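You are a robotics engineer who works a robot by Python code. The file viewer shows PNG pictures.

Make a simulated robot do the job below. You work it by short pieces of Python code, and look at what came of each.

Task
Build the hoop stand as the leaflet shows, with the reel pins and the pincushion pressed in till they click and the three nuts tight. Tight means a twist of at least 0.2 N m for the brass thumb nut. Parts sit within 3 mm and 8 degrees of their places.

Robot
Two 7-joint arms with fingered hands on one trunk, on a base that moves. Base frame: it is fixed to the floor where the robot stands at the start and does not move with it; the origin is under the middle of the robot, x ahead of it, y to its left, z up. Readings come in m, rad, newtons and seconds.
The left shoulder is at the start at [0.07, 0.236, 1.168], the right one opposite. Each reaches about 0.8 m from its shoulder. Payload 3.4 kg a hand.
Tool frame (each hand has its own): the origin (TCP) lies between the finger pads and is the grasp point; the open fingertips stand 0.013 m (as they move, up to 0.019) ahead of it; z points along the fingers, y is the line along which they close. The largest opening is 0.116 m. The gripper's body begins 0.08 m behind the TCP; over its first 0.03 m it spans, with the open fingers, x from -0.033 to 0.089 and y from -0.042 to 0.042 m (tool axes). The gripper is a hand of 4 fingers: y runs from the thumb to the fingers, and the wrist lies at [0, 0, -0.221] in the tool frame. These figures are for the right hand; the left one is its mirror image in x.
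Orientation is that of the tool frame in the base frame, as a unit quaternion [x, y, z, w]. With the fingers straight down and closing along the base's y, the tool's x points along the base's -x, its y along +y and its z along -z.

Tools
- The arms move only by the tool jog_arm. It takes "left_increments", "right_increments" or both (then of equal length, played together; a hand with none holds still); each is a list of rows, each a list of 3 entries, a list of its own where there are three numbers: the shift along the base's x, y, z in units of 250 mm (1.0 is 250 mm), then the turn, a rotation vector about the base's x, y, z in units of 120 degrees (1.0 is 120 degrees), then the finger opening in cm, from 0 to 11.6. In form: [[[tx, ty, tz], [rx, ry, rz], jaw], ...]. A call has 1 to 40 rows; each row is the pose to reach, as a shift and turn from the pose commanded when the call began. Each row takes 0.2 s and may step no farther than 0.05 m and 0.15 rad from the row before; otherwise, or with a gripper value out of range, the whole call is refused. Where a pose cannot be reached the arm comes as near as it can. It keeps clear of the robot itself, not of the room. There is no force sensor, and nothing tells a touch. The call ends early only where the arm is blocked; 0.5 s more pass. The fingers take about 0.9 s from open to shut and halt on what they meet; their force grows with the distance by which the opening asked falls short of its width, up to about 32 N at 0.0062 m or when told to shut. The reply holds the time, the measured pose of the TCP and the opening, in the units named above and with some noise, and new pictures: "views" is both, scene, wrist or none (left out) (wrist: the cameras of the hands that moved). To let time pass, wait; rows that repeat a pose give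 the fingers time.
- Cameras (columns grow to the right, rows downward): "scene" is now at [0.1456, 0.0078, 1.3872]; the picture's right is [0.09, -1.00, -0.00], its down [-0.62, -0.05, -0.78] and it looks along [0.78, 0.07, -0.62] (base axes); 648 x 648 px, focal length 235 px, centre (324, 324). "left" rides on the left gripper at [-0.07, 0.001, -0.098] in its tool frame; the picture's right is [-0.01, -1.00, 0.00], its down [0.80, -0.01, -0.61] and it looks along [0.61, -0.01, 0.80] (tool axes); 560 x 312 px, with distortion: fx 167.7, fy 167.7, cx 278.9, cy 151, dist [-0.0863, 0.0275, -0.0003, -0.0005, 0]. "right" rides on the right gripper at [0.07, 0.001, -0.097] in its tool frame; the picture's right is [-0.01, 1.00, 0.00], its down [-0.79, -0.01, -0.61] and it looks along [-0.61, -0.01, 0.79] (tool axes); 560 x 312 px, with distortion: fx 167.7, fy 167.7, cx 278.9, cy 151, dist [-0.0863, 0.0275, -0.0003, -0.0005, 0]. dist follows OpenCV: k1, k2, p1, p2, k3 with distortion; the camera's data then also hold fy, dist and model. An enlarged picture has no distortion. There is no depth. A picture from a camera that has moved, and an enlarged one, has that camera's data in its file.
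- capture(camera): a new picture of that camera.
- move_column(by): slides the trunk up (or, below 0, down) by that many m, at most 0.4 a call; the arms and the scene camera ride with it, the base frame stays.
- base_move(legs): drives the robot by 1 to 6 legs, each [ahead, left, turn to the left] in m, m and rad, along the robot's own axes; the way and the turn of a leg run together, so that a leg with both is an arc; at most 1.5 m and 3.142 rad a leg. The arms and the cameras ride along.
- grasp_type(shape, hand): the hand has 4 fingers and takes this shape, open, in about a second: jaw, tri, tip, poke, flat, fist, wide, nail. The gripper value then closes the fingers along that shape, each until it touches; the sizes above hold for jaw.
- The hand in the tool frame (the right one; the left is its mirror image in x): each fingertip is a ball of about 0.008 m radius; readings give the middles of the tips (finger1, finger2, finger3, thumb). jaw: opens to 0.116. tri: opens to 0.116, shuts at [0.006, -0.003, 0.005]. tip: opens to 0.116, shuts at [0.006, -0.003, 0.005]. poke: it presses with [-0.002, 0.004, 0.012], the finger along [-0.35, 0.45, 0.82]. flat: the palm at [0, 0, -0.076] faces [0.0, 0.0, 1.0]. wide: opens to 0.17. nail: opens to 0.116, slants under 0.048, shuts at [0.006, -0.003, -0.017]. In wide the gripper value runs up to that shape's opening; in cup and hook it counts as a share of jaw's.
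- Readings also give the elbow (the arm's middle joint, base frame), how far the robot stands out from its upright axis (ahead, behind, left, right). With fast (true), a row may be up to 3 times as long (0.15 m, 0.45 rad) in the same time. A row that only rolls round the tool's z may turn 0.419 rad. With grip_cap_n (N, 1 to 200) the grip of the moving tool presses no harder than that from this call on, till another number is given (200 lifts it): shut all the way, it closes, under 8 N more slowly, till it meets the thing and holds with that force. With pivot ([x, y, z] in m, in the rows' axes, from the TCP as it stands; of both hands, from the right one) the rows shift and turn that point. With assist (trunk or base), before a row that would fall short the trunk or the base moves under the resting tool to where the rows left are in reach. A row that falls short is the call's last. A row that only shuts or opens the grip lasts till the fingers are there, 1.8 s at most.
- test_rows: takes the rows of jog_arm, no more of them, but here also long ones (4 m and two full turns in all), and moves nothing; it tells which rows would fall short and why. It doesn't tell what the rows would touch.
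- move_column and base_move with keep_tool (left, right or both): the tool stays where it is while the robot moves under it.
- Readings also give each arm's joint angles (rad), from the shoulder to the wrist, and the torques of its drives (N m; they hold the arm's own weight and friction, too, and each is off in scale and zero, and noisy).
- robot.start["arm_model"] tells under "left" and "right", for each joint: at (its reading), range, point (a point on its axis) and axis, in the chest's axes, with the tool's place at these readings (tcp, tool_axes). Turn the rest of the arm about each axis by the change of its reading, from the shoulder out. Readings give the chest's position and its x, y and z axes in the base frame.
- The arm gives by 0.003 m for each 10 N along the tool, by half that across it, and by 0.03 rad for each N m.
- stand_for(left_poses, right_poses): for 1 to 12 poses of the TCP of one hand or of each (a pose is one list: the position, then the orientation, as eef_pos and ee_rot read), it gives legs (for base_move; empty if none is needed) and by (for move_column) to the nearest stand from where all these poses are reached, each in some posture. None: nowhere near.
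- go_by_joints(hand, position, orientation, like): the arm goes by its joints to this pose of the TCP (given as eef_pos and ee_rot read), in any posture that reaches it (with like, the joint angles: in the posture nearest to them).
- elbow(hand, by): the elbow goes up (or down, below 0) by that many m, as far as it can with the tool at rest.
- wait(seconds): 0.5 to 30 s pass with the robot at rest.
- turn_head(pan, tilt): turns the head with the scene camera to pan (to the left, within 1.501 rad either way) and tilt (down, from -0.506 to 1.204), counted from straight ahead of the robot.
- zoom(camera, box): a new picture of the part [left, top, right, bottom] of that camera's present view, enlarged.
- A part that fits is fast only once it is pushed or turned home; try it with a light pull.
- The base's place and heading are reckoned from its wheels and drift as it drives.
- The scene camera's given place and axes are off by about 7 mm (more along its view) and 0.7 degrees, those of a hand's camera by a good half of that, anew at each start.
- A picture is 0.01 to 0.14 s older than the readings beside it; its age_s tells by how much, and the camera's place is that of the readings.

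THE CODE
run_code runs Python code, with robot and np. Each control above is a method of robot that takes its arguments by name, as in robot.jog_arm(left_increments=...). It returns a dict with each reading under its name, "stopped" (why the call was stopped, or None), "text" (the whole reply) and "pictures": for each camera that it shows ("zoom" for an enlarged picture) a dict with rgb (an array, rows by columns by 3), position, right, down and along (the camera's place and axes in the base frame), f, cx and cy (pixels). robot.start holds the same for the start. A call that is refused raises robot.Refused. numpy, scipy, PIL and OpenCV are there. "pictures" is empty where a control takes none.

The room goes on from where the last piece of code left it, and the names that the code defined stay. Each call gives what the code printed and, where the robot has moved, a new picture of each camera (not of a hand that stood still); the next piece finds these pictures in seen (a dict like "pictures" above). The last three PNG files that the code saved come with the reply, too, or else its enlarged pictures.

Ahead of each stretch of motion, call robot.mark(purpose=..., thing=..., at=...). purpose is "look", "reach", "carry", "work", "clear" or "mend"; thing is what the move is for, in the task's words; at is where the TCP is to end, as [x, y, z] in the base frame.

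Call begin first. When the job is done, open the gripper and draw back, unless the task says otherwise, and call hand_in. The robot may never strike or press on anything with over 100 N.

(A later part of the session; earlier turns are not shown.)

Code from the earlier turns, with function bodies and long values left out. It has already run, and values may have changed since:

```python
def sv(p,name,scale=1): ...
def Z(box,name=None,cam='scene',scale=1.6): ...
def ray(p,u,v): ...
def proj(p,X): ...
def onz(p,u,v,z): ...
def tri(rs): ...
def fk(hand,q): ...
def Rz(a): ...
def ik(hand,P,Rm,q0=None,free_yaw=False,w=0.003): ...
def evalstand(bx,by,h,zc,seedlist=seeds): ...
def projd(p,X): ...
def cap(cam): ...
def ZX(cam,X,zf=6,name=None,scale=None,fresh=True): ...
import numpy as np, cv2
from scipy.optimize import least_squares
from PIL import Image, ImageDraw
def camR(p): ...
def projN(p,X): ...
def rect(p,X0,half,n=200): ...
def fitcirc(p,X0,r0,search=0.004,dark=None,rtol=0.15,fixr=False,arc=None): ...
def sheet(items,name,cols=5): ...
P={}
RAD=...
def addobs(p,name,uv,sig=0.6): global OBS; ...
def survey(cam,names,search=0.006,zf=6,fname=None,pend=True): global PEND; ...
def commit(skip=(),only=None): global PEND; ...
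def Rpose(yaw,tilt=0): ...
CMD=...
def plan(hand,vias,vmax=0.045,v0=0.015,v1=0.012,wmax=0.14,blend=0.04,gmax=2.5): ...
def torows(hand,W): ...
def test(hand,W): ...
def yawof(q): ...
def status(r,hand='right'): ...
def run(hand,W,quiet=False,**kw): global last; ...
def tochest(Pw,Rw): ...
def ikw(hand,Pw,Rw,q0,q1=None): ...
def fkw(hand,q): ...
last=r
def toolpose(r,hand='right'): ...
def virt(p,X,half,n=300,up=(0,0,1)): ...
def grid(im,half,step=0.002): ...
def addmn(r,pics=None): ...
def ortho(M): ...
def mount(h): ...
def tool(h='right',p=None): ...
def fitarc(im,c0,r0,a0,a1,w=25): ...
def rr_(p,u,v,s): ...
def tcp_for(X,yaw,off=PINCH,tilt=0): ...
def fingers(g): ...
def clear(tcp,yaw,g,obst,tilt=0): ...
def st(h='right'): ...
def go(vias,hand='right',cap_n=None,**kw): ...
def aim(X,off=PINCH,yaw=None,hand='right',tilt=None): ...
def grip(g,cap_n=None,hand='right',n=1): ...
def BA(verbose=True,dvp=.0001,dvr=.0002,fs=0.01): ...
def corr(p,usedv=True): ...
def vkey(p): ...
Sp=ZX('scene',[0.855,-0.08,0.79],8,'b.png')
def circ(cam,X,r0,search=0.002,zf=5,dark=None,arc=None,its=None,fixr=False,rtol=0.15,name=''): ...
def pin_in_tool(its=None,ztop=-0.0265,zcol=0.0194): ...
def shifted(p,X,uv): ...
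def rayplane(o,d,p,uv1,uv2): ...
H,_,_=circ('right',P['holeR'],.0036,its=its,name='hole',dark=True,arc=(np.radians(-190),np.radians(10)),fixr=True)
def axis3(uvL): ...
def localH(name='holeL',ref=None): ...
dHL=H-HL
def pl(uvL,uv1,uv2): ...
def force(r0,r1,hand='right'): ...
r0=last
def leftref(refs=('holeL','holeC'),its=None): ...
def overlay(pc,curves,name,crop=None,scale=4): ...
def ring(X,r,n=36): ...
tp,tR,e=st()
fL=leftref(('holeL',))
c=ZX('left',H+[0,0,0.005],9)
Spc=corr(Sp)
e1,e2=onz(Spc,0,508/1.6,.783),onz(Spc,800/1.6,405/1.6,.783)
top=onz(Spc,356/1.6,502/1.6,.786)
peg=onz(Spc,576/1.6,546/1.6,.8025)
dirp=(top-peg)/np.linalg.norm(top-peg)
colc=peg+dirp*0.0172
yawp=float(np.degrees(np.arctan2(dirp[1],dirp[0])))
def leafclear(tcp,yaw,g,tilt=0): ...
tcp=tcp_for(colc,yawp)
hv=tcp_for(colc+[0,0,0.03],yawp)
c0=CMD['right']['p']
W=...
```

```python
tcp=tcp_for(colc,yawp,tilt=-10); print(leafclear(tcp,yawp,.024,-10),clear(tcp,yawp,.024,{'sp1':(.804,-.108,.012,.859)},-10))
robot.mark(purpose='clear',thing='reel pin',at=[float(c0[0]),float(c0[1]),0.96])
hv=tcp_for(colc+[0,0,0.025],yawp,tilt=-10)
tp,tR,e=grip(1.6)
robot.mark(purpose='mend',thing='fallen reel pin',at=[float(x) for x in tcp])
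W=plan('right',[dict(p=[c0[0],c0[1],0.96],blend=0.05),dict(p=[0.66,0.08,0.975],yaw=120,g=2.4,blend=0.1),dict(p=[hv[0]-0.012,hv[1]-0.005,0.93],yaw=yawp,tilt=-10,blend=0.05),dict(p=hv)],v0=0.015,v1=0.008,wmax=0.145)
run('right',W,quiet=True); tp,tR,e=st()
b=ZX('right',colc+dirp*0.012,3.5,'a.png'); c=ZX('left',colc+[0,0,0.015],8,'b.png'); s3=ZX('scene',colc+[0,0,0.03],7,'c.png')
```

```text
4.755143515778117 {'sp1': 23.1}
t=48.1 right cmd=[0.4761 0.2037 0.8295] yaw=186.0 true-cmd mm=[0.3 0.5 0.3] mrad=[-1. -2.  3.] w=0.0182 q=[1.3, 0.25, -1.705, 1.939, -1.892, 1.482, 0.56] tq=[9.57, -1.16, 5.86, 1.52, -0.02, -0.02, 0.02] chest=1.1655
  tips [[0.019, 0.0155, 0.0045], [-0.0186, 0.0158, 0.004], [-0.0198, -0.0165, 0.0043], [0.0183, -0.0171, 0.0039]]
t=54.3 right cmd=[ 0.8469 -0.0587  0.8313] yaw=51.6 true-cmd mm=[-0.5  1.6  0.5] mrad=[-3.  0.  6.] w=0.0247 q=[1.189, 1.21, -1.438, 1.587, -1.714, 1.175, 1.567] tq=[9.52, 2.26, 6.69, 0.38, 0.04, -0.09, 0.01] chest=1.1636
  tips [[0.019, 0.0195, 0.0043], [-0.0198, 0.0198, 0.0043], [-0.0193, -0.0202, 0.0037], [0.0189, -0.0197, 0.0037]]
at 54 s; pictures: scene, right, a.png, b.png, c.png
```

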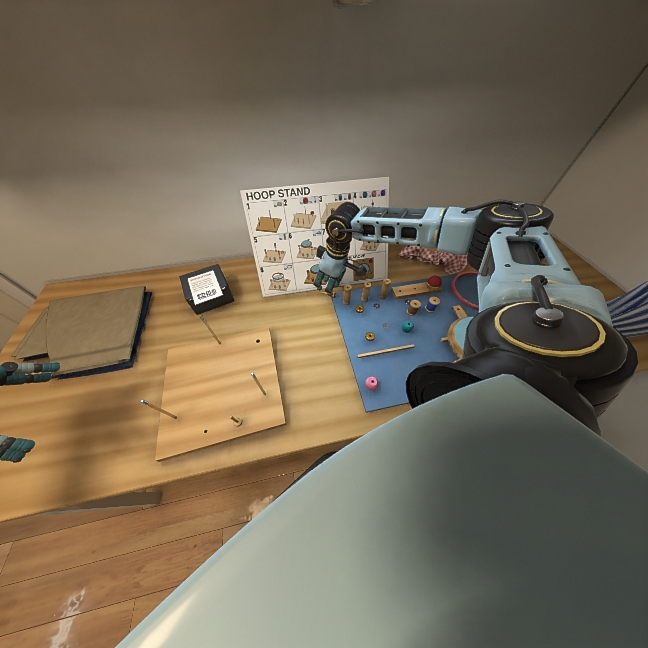

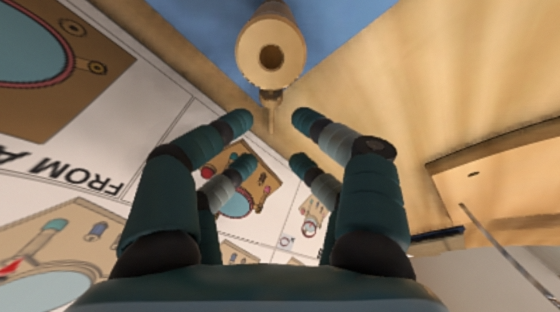

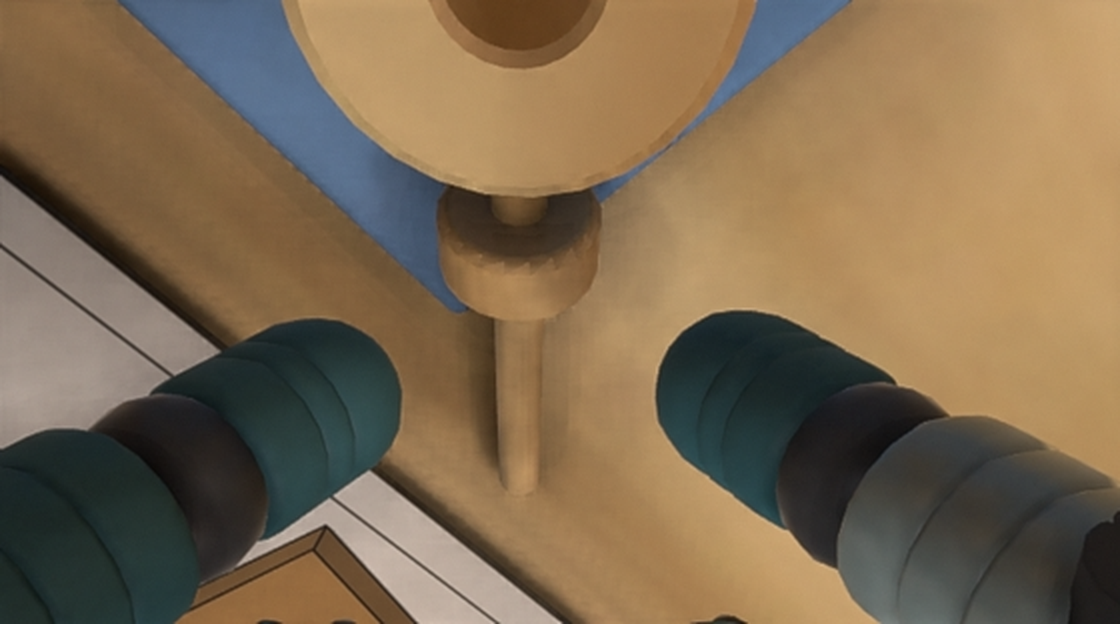

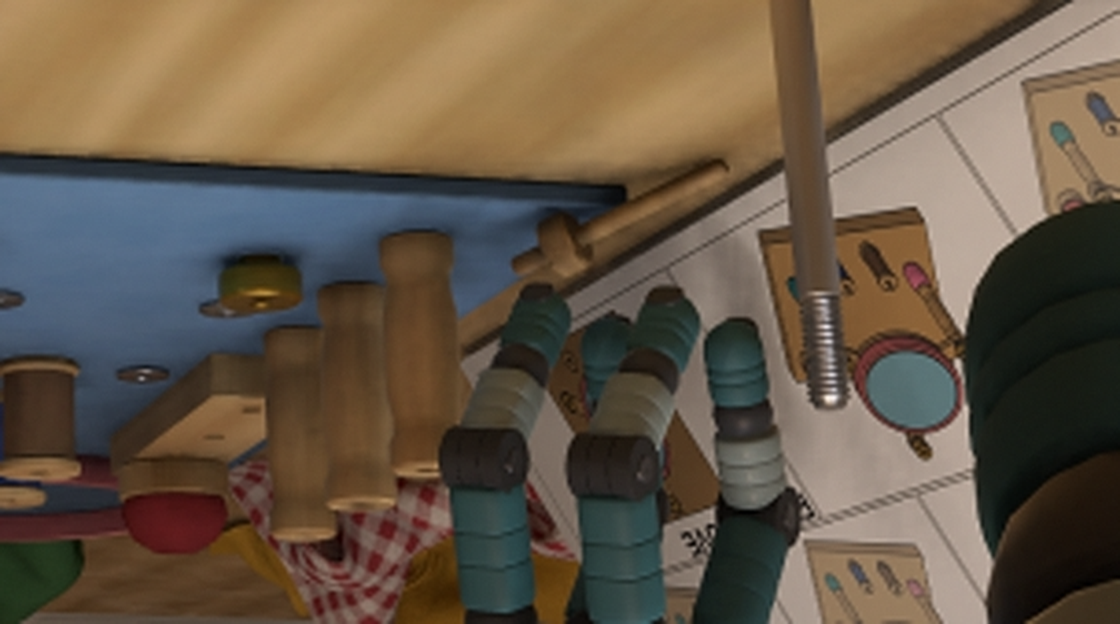

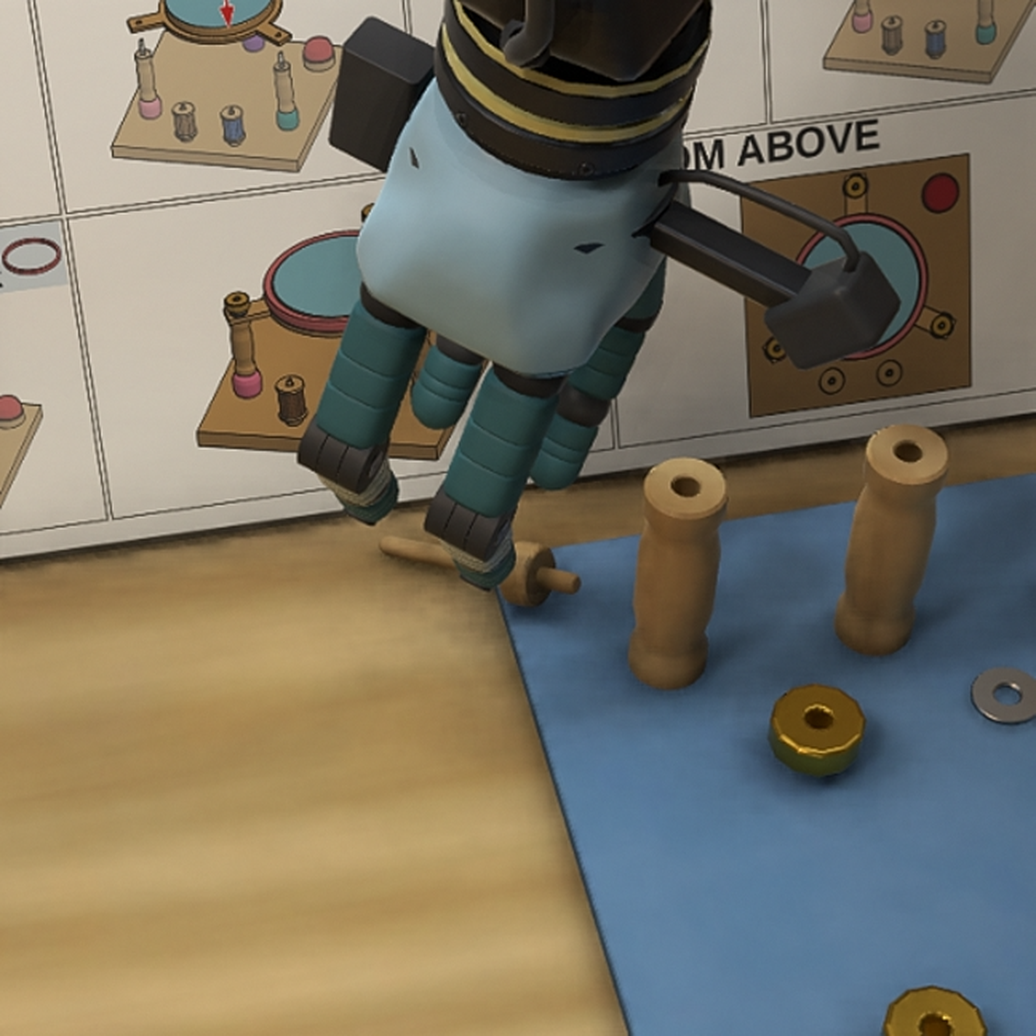

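```python
def ring3(X,ax,r,n=40):
    ax=np.array(ax)/np.linalg.norm(ax); u=np.cross(ax,[0.1,0.2,1] if abs(ax[2])<0.9 else [1,0,0]);u/=np.linalg.norm(u);v=np.cross(ax,u); th=np.linspace(0,2*np.pi,n,endpoint=False)
    return np.array(X)+r*(np.cos(th)[:,None]*u+np.sin(th)[:,None]*v)
def pinmodel(C,ax):
    return [ring3(C+ax*.0033,ax,.009),ring3(C-ax*.0033,ax,.009),ring3(C-ax*.0043,ax,.0029,16),ring3(C+ax*.0495,ax,.0029,16),ring3(C-ax*.0165,ax,.0029,16)]
bc=corr(b); cc=corr(c); sc3=corr(s3)
Xa,ea=tri([ray(bc,519/2,240/2),ray(sc3,528/1.6,574/1.6),ray(cc,565/2,245/2)]); Xb,eb=tri([ray(bc,520/2,487/2),ray(sc3,382/1.6,545/1.6),ray(cc,724/2,167/2)])
print(Xa,ea,Xb,eb,np.linalg.norm(Xa-Xb))
print('right only',onz(bc,519/2,240/2,.7983),onz(bc,520/2,487/2,.786),'mat corner',onz(bc,462/2,314/2,.789),tri([ray(bc,462/2,314/2),ray(cc,625/2,200/2)]))
Cc=onz(bc,519/2,240/2,.7983); ax=onz(bc,520/2,487/2,.786)-Cc; print(np.linalg.norm(ax)); ax/=np.linalg.norm(ax)
overlay(bc,pinmodel(Cc,ax),'a.png',crop=130,scale=4); overlay(cc,pinmodel(Cc,ax),'b.png',crop=80,scale=6)
its=[]; Cs,_,_=circ('right',P['sp1'],.0036,its=its,name='sp1',dark=True,zf=3); print(P['sp1']); sheet(its,'c.png')
print('leaflet foot by right cam',onz(bc,0,160/2,.784),onz(bc,560/2,612/2,.784))
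```

```text
[ 0.8353 -0.0737  0.7971] [0.00029040089391282274, 0.0007679777828428156, 0.0008458677396130998] [ 0.8665 -0.0368  0.7829] [0.00039858369603731827, 0.0006023206147575877, 0.0009959979839843853] 0.050366553671776525
right only [ 0.8349 -0.0738  0.7983] [ 0.8651 -0.0385  0.786 ] mat corner [ 0.8506 -0.0669  0.789 ] (array([ 0.8513, -0.0656,  0.7849]), [0.0011540282231575739, 0.001154028223157536])
0.048092500332769184
sp1 [ 0.8039 -0.108   0.8579] r 3.61 [0.01 1.  ]
[ 0.8045 -0.108   0.8579]
leaflet foot by right cam [ 0.8812 -0.1139  0.784 ] [ 0.8789 -0.012   0.784 ]
at 54 s; pictures: a.png, b.png, c.png
```

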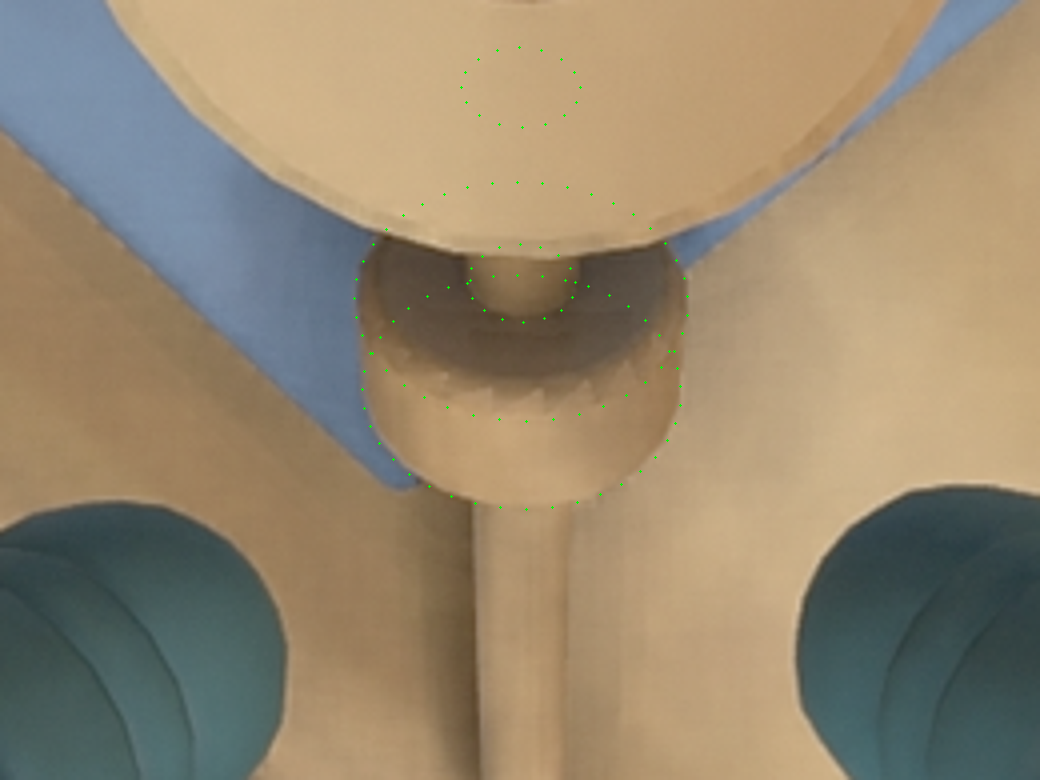

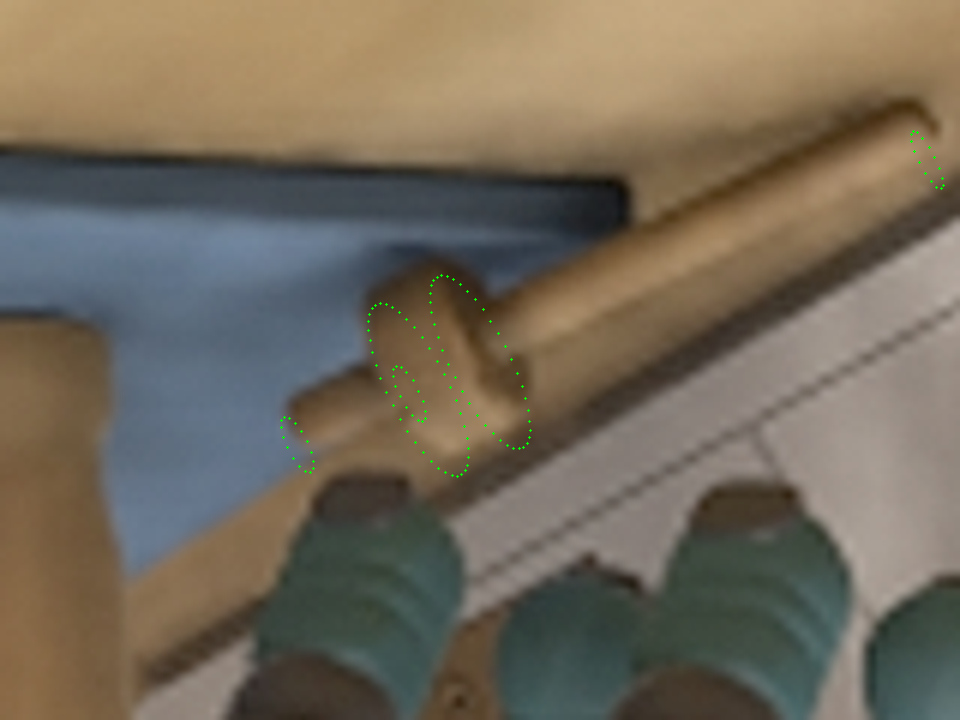

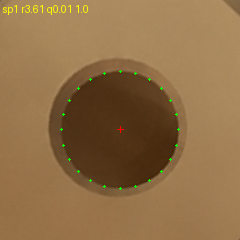

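```python
overlay(cc,[ring(Cs+[0,0,.0006],.0105),ring(Cs+[0,0,.0006],.0042,16)],'a.png',crop=60,scale=8)
tipsW=[tp+tR@np.array([sx*.019,sy*.020,.0045]) for sx in (1,-1) for sy in (1,-1)]
def ball(pc,X,r): return ring3(X,X-pc['position'],r,24)
overlay(cc,[ball(cc,X,.008) for X in tipsW],'b.png',crop=90,scale=6)
```

```text
at 54 s; pictures: a.png, b.png
```

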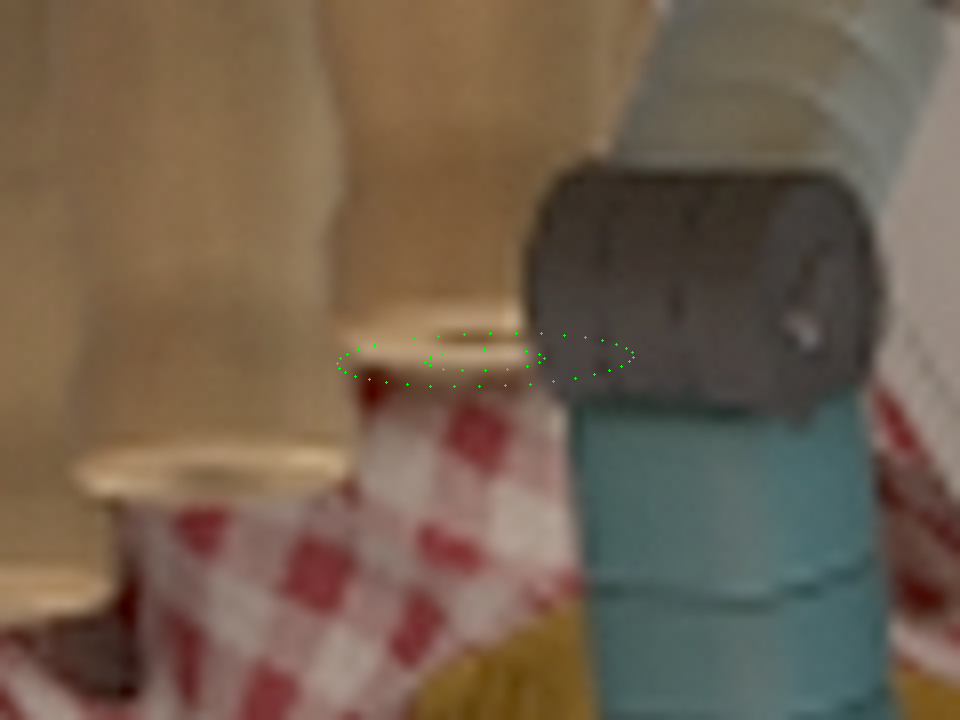

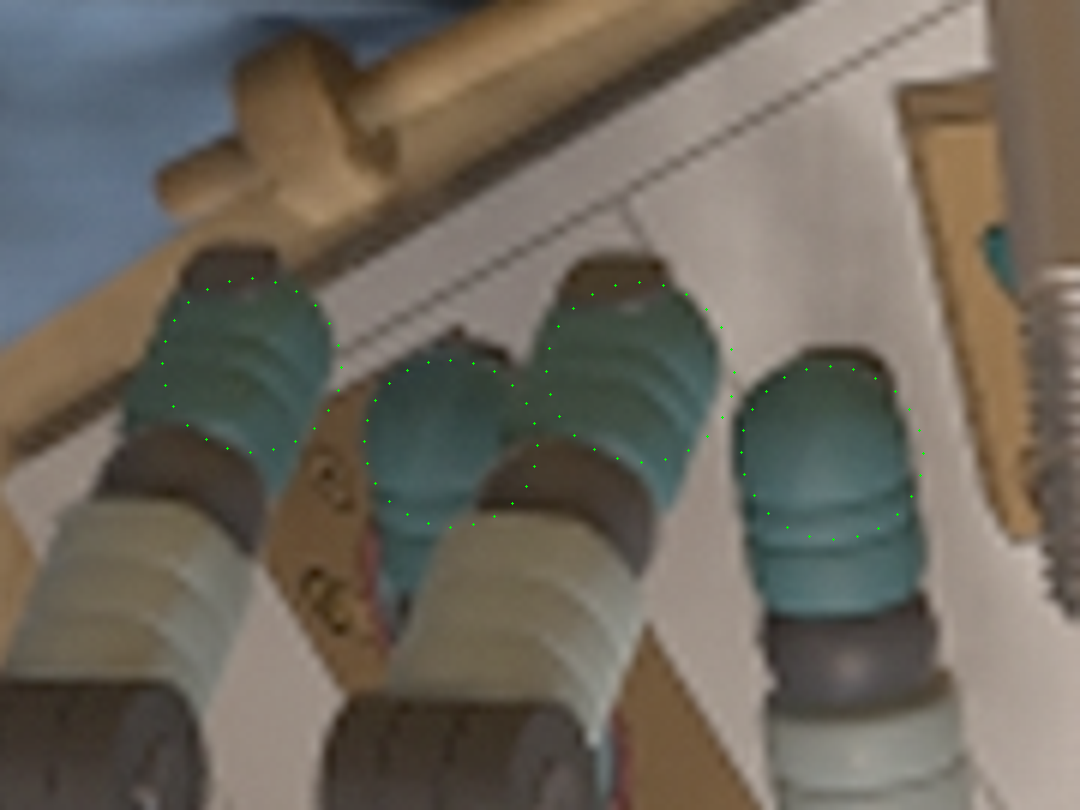

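```python
Cc=np.array([0.8351,-0.0737,0.7978]); OFFC=np.array([.019,.0006,.0046])
tp,tR,e=go([dict(p=aim(Cc,OFFC,yaw=50),yaw=50)],vmax=0.012,v0=0.008,v1=0.004)
print('pinch',tp+tR@OFFC)
b=ZX('right',Cc+ax*0.012,3.5); c=ZX('left',Cc+[0,0,0.005],8); bc=corr(b); cc=corr(c)
tipsW=[tp+tR@np.array([.019,sy*.020,.0045]) for sy in (1,-1)]
overlay(bc,pinmodel(Cc,ax)+[ball(bc,X,.008) for X in tipsW],'a.png',crop=180,scale=3); overlay(cc,pinmodel(Cc,ax)+[ball(cc,X,.008) for X in tipsW],'b.png',crop=80,scale=6)
```

```text
t=55.5 right cmd=[ 0.8475 -0.0619  0.8051] yaw=50.0 true-cmd mm=[0.6 1.6 0.1] mrad=[-3.  2. -2.] w=0.0247 q=[1.143, 1.187, -1.452, 1.546, -1.731, 1.115, 1.592] tq=[9.03, 2.55, 6.11, 0.44, -0.04, -0.17, 0.06] chest=1.1636
  tips [[0.019, 0.0195, 0.0043], [-0.0198, 0.0198, 0.0043], [-0.0193, -0.0202, 0.0037], [0.0189, -0.0197, 0.0037]]
pinch [ 0.8361 -0.0736  0.7974]
at 56 s; pictures: scene, right, a.png, b.png
```

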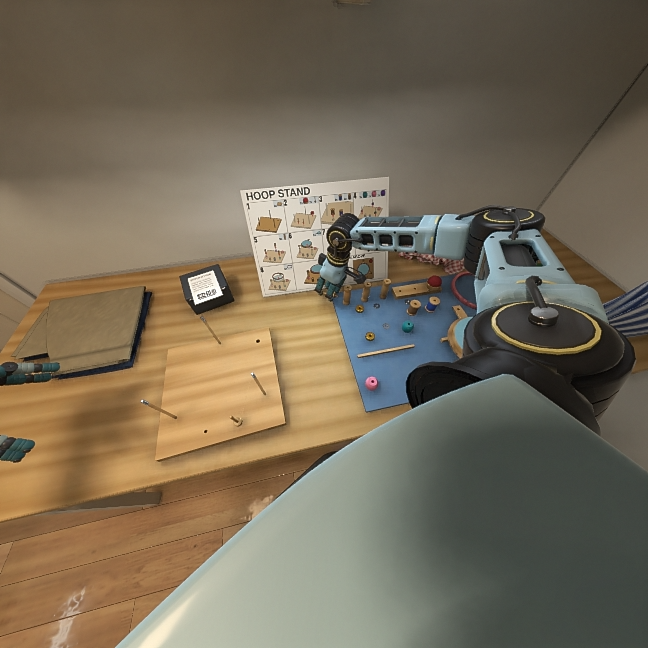

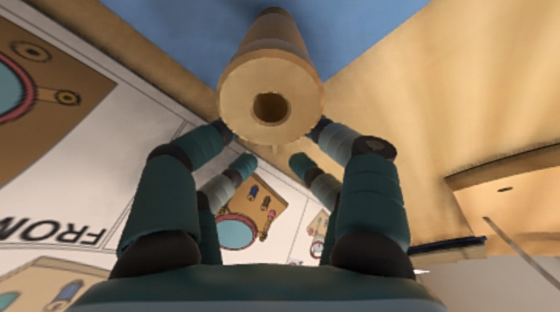

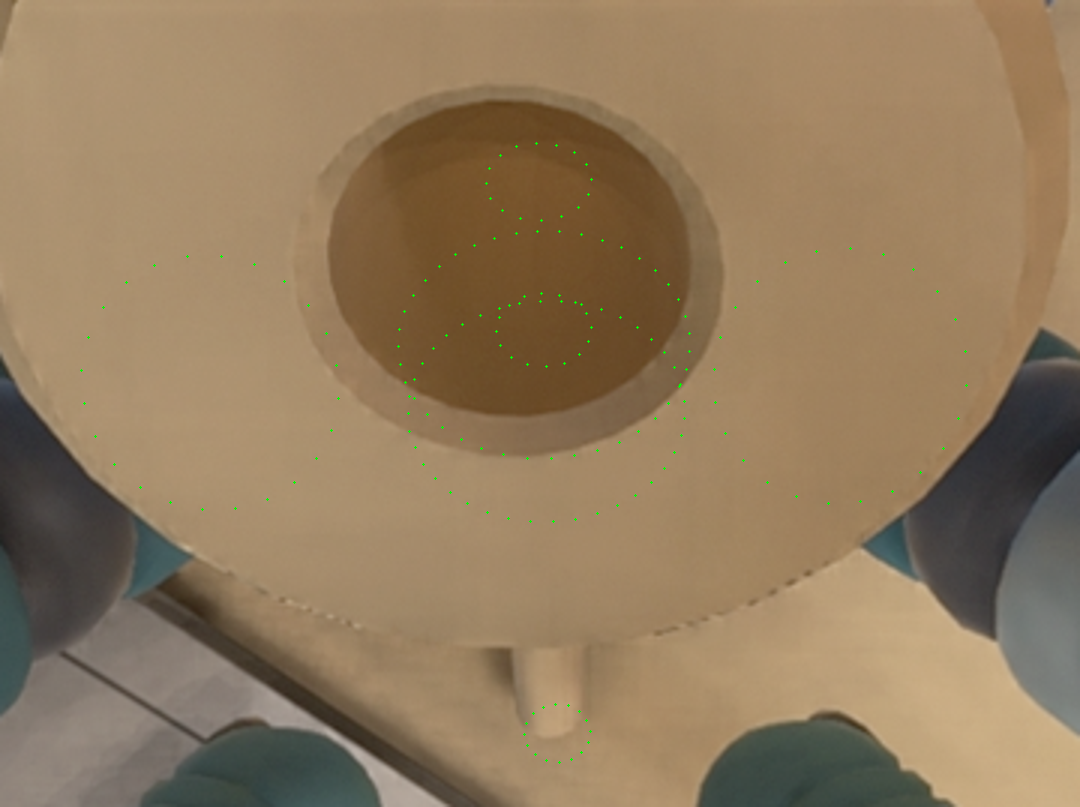

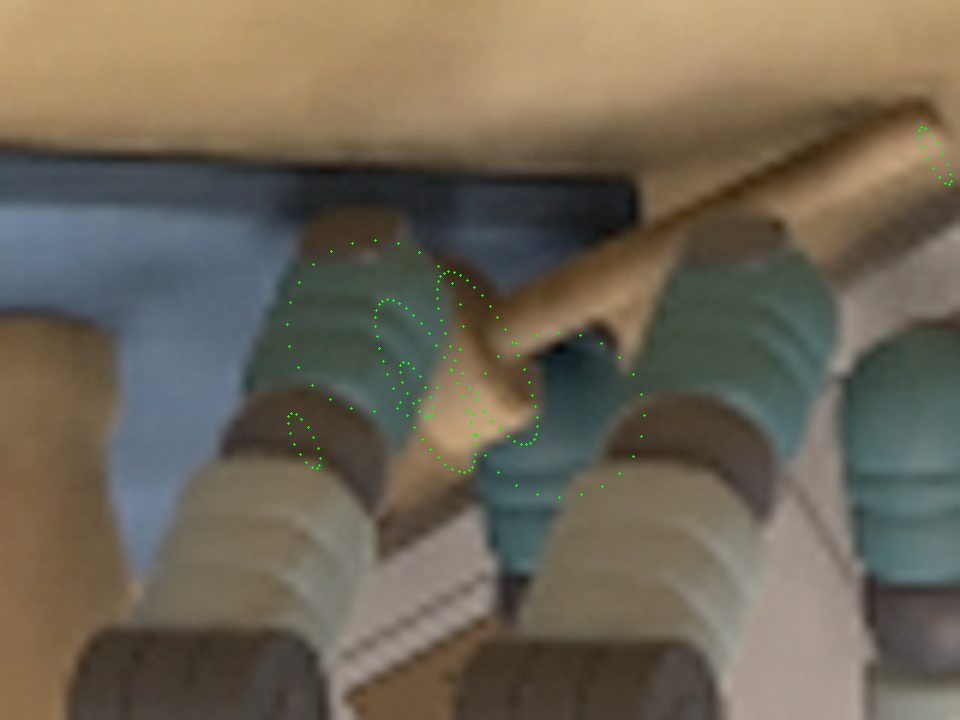

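```python
tp,tR,e=grip(1.2,cap_n=3)
tp,tR,e=go([dict(d=[-0.002,0,0.035])],v0=0.006,v1=0.012,vmax=0.015)
Xc=tp+tR@OFFC
b=ZX('right',Xc+ax*0.015,3.5,'a.png'); c=ZX('left',Xc+[0,0,-0.005],8,'b.png'); s3=ZX('scene',Xc,9,'c.png')
```

```text
t=56.4 right cmd=[ 0.8475 -0.0619  0.8051] yaw=50.0 true-cmd mm=[0.6 1.5 0. ] mrad=[-4.  2. -2.] w=0.0165 q=[1.143, 1.187, -1.454, 1.546, -1.733, 1.115, 1.592] tq=[8.81, 2.9, 6.43, 0.6, -0.01, -0.15, 0.0] chest=1.1636
  tips [[0.0189, 0.0138, 0.0041], [-0.0187, 0.0107, 0.0026], [-0.0192, -0.0122, 0.0031], [0.0189, -0.0157, 0.0041]]
t=57.6 right cmd=[ 0.8455 -0.0619  0.8401] yaw=50.0 true-cmd mm=[-0.4  0.4  0.3] mrad=[-2.  3. -2.] w=0.0155 q=[1.189, 1.229, -1.417, 1.611, -1.716, 1.196, 1.607] tq=[9.55, 2.99, 6.51, 0.59, 0.02, -0.05, -0.01] chest=1.1636
  tips [[0.0191, 0.0149, 0.0031], [-0.0188, 0.0102, 0.0029], [-0.019, -0.0104, 0.0031], [0.019, -0.0159, 0.0041]]
at 58 s; pictures: scene, right, a.png, b.png, c.png
```

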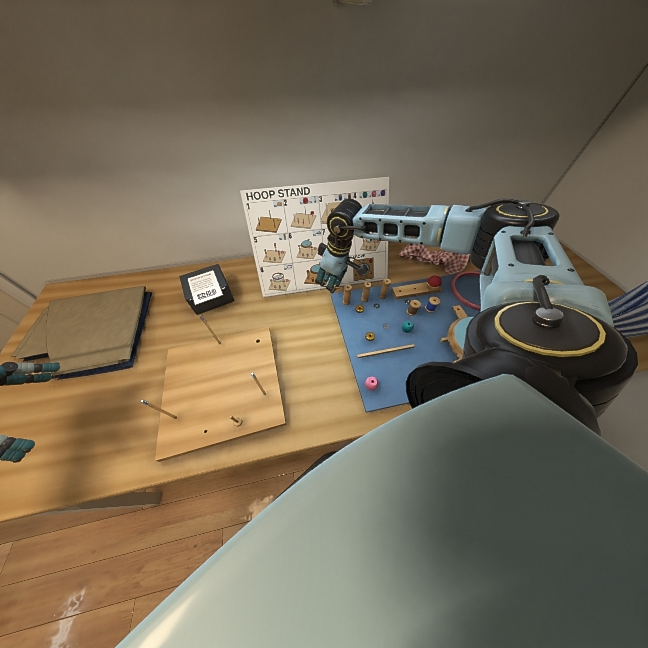

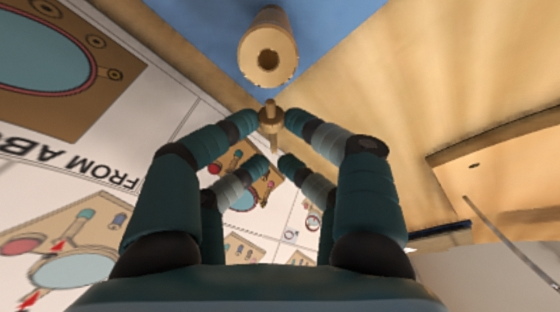

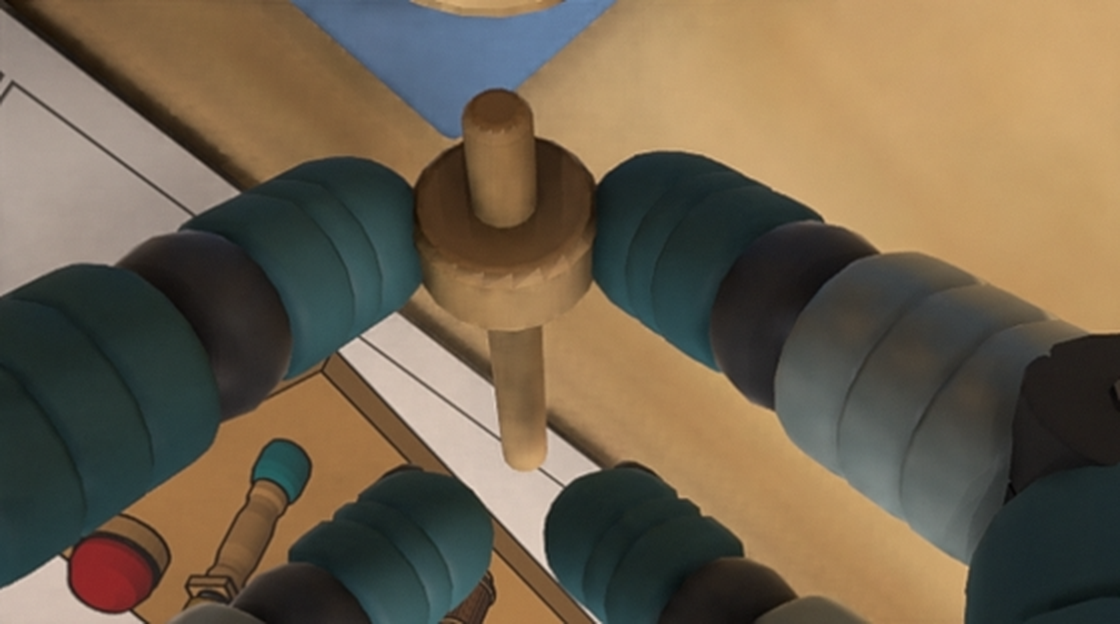

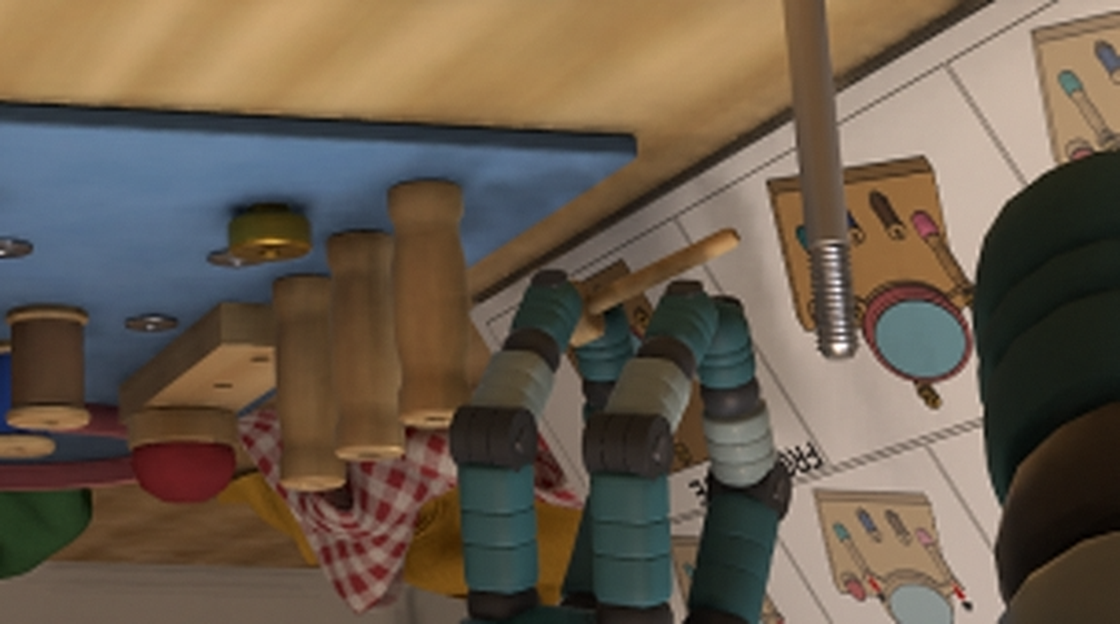

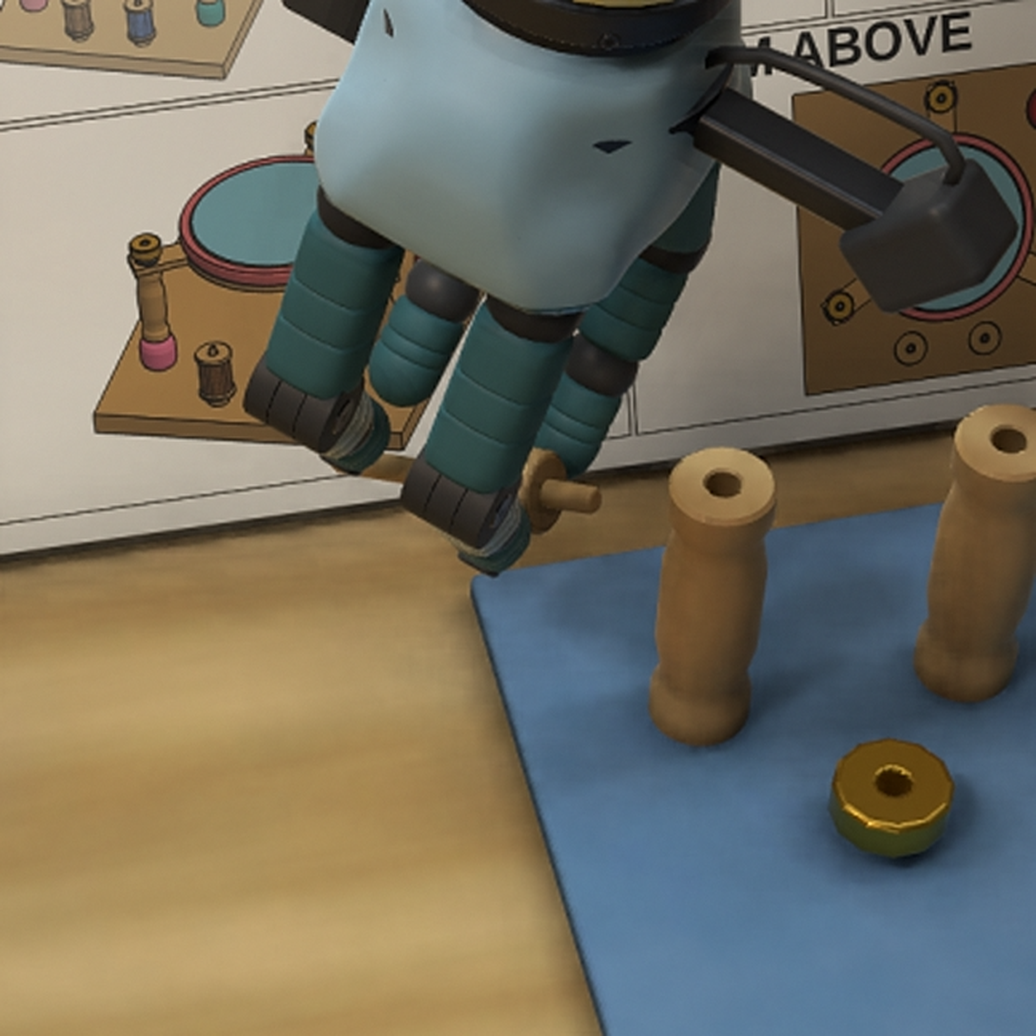

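```python
def fitpin(bc,tp,tR,uvpeg,uvtop,x0,uvcol=None):
    # collar middle C (tool), axis by two angles; peg tip centre at -0.0172, top centre at +0.050
    def axv(a,b): return np.array([-np.cos(a)*np.cos(b),np.sin(b),-np.sin(a)*np.cos(b)])
    def f(v):
        C=v[:3]; A=axv(v[3],v[4]); out=[(v[2]-.004)/.001,(v[0]-.019)/.002]
        for s,uv in ((-.0172,uvpeg),(.050,uvtop),(0,uvcol)):
            if uv is not None: out+=list((projN(bc,tp+tR@(C+A*s))-np.array(uv)/2)/1.0)
        return out
    s=least_squares(f,x0); v=s.x; print('C',(v[:3]*1000).round(1),'elev,side',np.degrees(v[3:]).round(1),'res',np.round(s.fun,1)); return v[:3],axv(v[3],v[4])
bc=corr(b); Ct,At=fitpin(bc,tp,tR,(497,108),(526,457),[.019,0,.004,-0.4,0],(506,240))
overlay(bc,pinmodel(tp+tR@Ct,tR@At),'a.png',crop=140,scale=4)
cc=corr(c); overlay(cc,pinmodel(tp+tR@Ct,tR@At)+[ball(cc,tp+tR@np.array([.019,sy*.016,.004]),.008) for sy in (1,-1)],'b.png',crop=80,scale=6)
print(P['tipF'])
```

```text
C [19.2 -0.2  3.6] elev,side [-27.6   0.4] res [-0.4  0.1 -0.3  1.1 -0.2  0.6  0.5 -1.8]
[0.7106 0.2644 0.9201]
at 58 s; pictures: a.png, b.png
```

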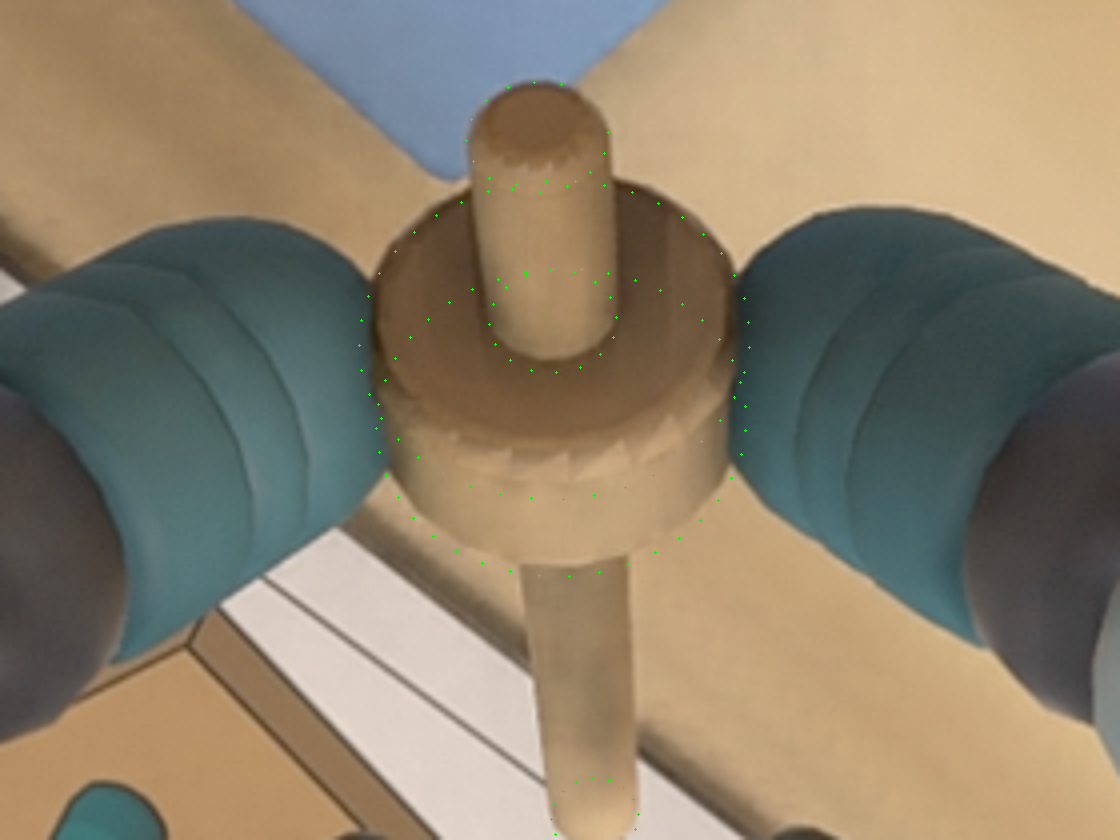

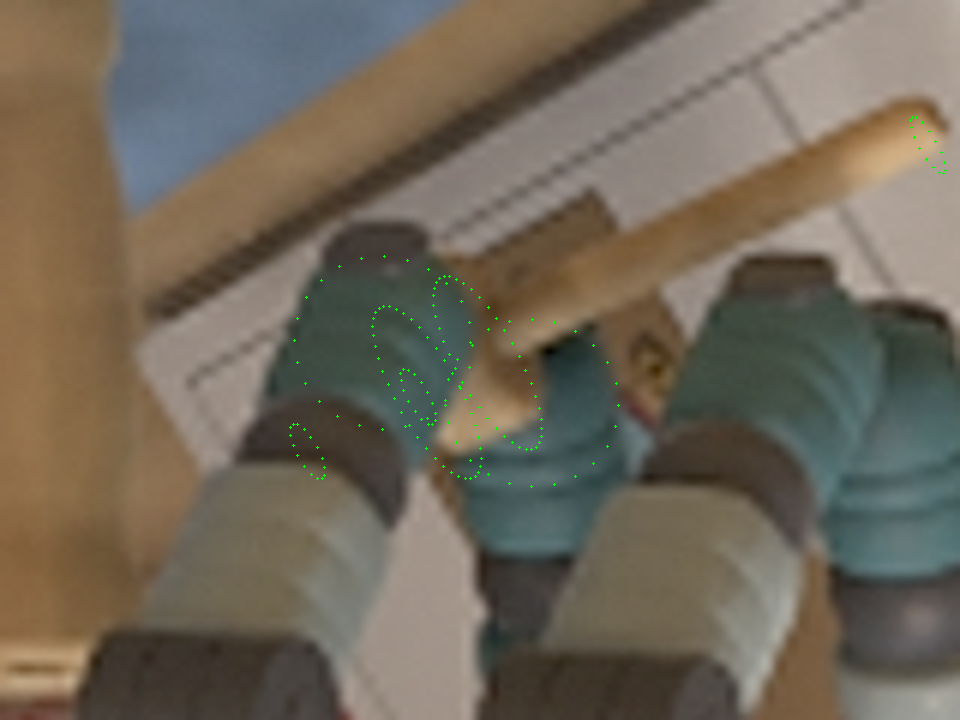

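```python
OFFC=np.array([.0192,-.0002,.0042])
xh=Rpose(186)[:,0]
Xs=P['tipF']+xh*0.026+[0,0,0.0225]
tgt=tcp_for(Xs,186,OFFC)
robot.mark(purpose='mend',thing='fallen reel pin',at=[float(x) for x in tgt])
c0=CMD['right']['p']
W=plan('right',[dict(p=[c0[0]-0.035,c0[1]+0.02,0.93],yaw=70,tilt=-7,blend=0.05),dict(p=[tgt[0]+0.01,tgt[1]-0.02,0.985],yaw=184,tilt=0,blend=0.03),dict(p=tgt,yaw=186)],v0=0.02,v1=0.008,wmax=0.148)
print(len(W)); print(W[-6:])
run('right',W,quiet=True); tp,tR,e=st()
Xc=tp+tR@OFFC
b=ZX('right',Xc-xh*0.012,3.5,'a.png'); c=ZX('left',Xc-xh*0.015+[0,0,-0.005],7,'b.png')
```

```text
19
[[  0.744    0.1873   0.974  161.1148  -1.4052   1.2   ]
 [  0.738    0.2081   0.978  169.3877  -0.8972   1.2   ]
 [  0.7317   0.2294   0.9808 177.6608  -0.393    1.2   ]
 [  0.7243   0.2505   0.9721 184.2766  -0.0238   1.2   ]
 [  0.7199   0.2597   0.9567 185.4844   0.       1.2   ]
 [  0.7173   0.2649   0.9468 186.       0.       1.2   ]]
t=62.7 right cmd=[0.7173 0.2649 0.9468] yaw=186.0 true-cmd mm=[-1.1  0.8  0.3] mrad=[ 4.  1. -0.] w=0.0155 q=[1.522, 0.202, -1.459, 1.122, -1.658, 1.634, -0.244] tq=[13.39, 0.0, 5.75, 0.7, 0.03, 0.02, 0.06] chest=1.1622
  tips [[0.0191, 0.0149, 0.0031], [-0.0188, 0.0102, 0.0029], [-0.019, -0.0104, 0.0031], [0.019, -0.0159, 0.0041]]
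at 63 s; pictures: scene, right, a.png, b.png
```

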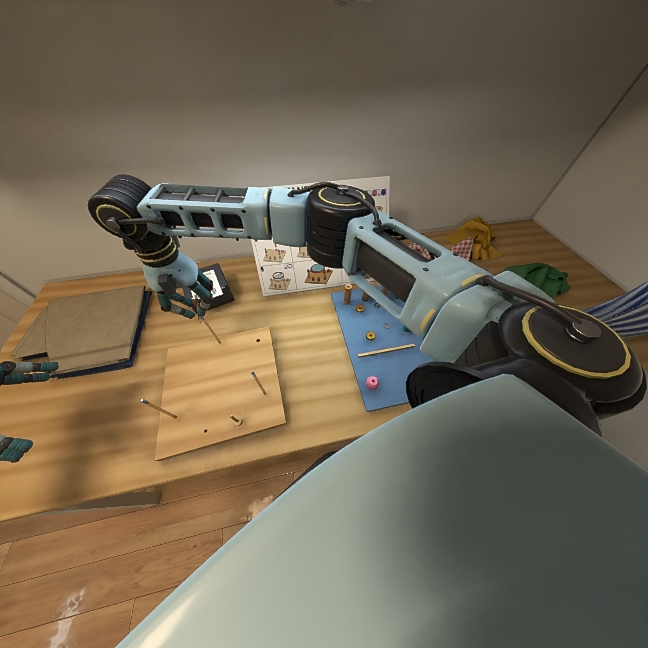

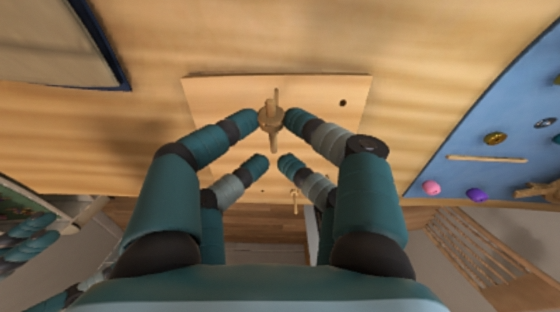

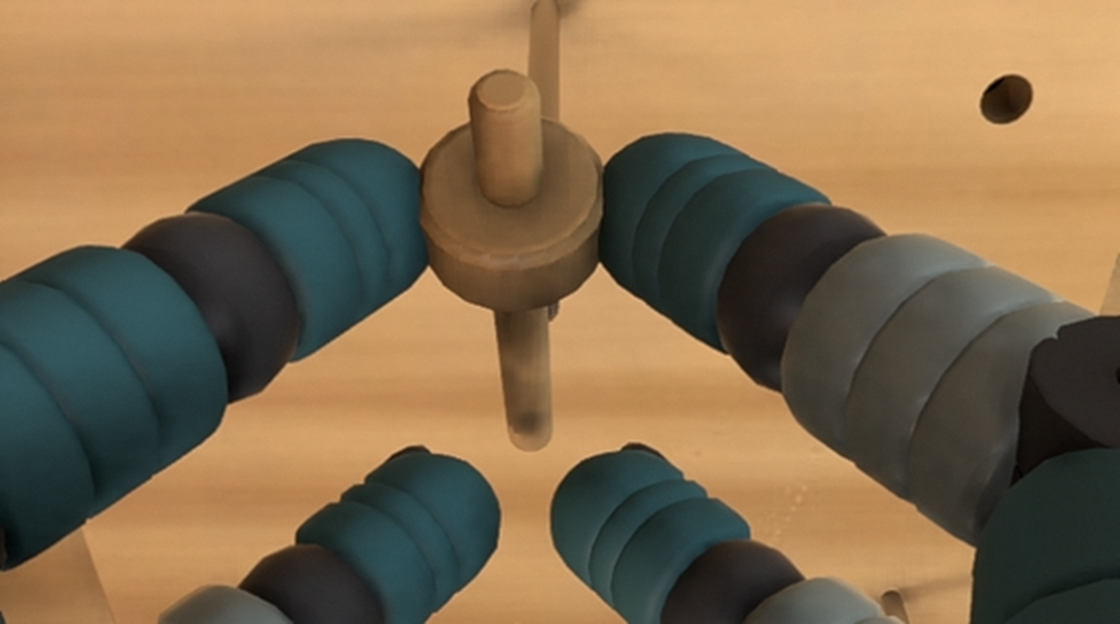

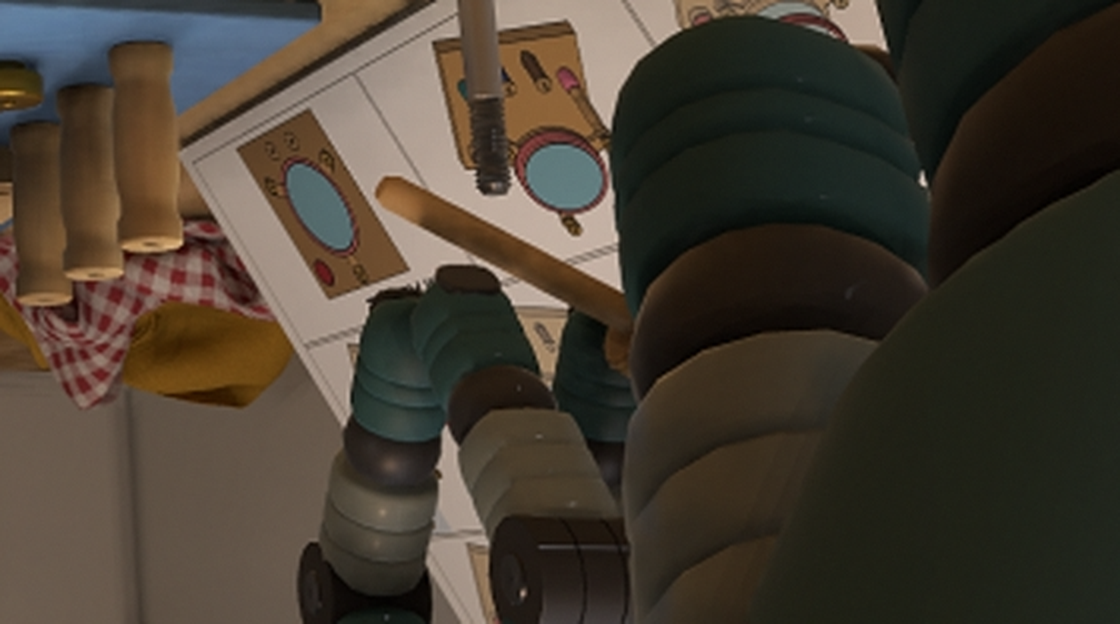

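```python
bc=corr(b); cc=corr(c)
Ct,At=fitpin(bc,tp,tR,(503,89),(530,437),[.019,0,.004,-0.4,0],(512,219))
its=[]; Hc,_,_=circ('right',P['holeC'],.0056,its=its,name='holeC',dark=True,search=.003); print(P['holeC'])
rod=rayplane(*ray(cc,493/2,190/2),bc,(545/2,20/2),(536.5/2,312/2)); print('rod',rod,P['tipF'],'tool',(tR.T@(rod-tp)*1000).round(1),(tR.T@(P['tipF']+Hc-P['holeC']-tp)*1000).round(1))
print('stem end by left',(tR.T@(rayplane(*ray(cc,384/2,190/2),bc,(503/2,89/2),(530/2,437/2))-tp)*1000).round(1),((Ct+At*.05)*1000).round(1))
```

```text
C [19.3 -0.3  3.8] elev,side [-27.8   0.1] res [-0.2  0.2 -0.2  0.8 -0.1  0.4  0.3 -1.2]
holeC [0.7019 0.1624 0.7999] r 5.56 [0.02 1.  ]
[0.7015 0.163  0.7999]
rod [0.7098 0.2641 0.9199] [0.7106 0.2644 0.9201] tool [-6.5  1.1 27.2] [-5.4  1.5 27. ]
stem end by left [-25.9  -0.1  26.5] [-24.9  -0.2  27.1]
at 63 s; pictures: 397_zoom.png
```

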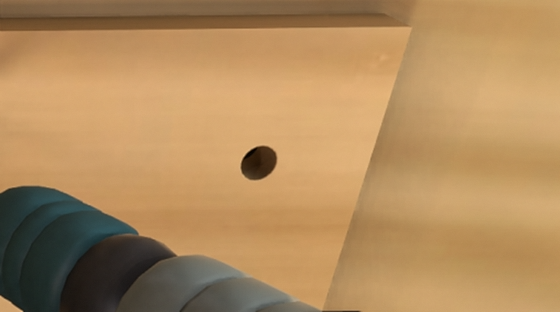

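```python
yh=Rpose(186)[:,1]; c0=CMD['right']['p']+yh*0.0014+xh*0.001
W=[np.r_[c0+[0,0,dz],186,0,1.2] for dz in (-0.002,-0.007,-0.013,-0.019,-0.026,-0.033,-0.040)]
run('right',W,quiet=True); tp,tR,e=st()
Xc=tp+tR@OFFC
b=ZX('right',Xc-xh*0.012+[0,0,0.01],2.8,'a.png'); c=ZX('left',Xc-xh*0.015+[0,0,0.01],7,'b.png')
```

```text
t=64.7 right cmd=[0.7185 0.2636 0.9068] yaw=186.0 true-cmd mm=[-1.  -0.5 -0.3] mrad=[ 4.  1. -1.] w=0.013 q=[1.459, 0.209, -1.492, 1.121, -1.693, 1.564, -0.251] tq=[13.33, -0.25, 5.71, 0.92, 0.03, -0.03, 0.03] chest=1.1622
  tips [[0.0192, 0.0141, 0.0048], [-0.0188, 0.0102, 0.0029], [-0.019, -0.0104, 0.0031], [0.0194, -0.0143, 0.0035]]
at 65 s; pictures: scene, right, a.png, b.png
```

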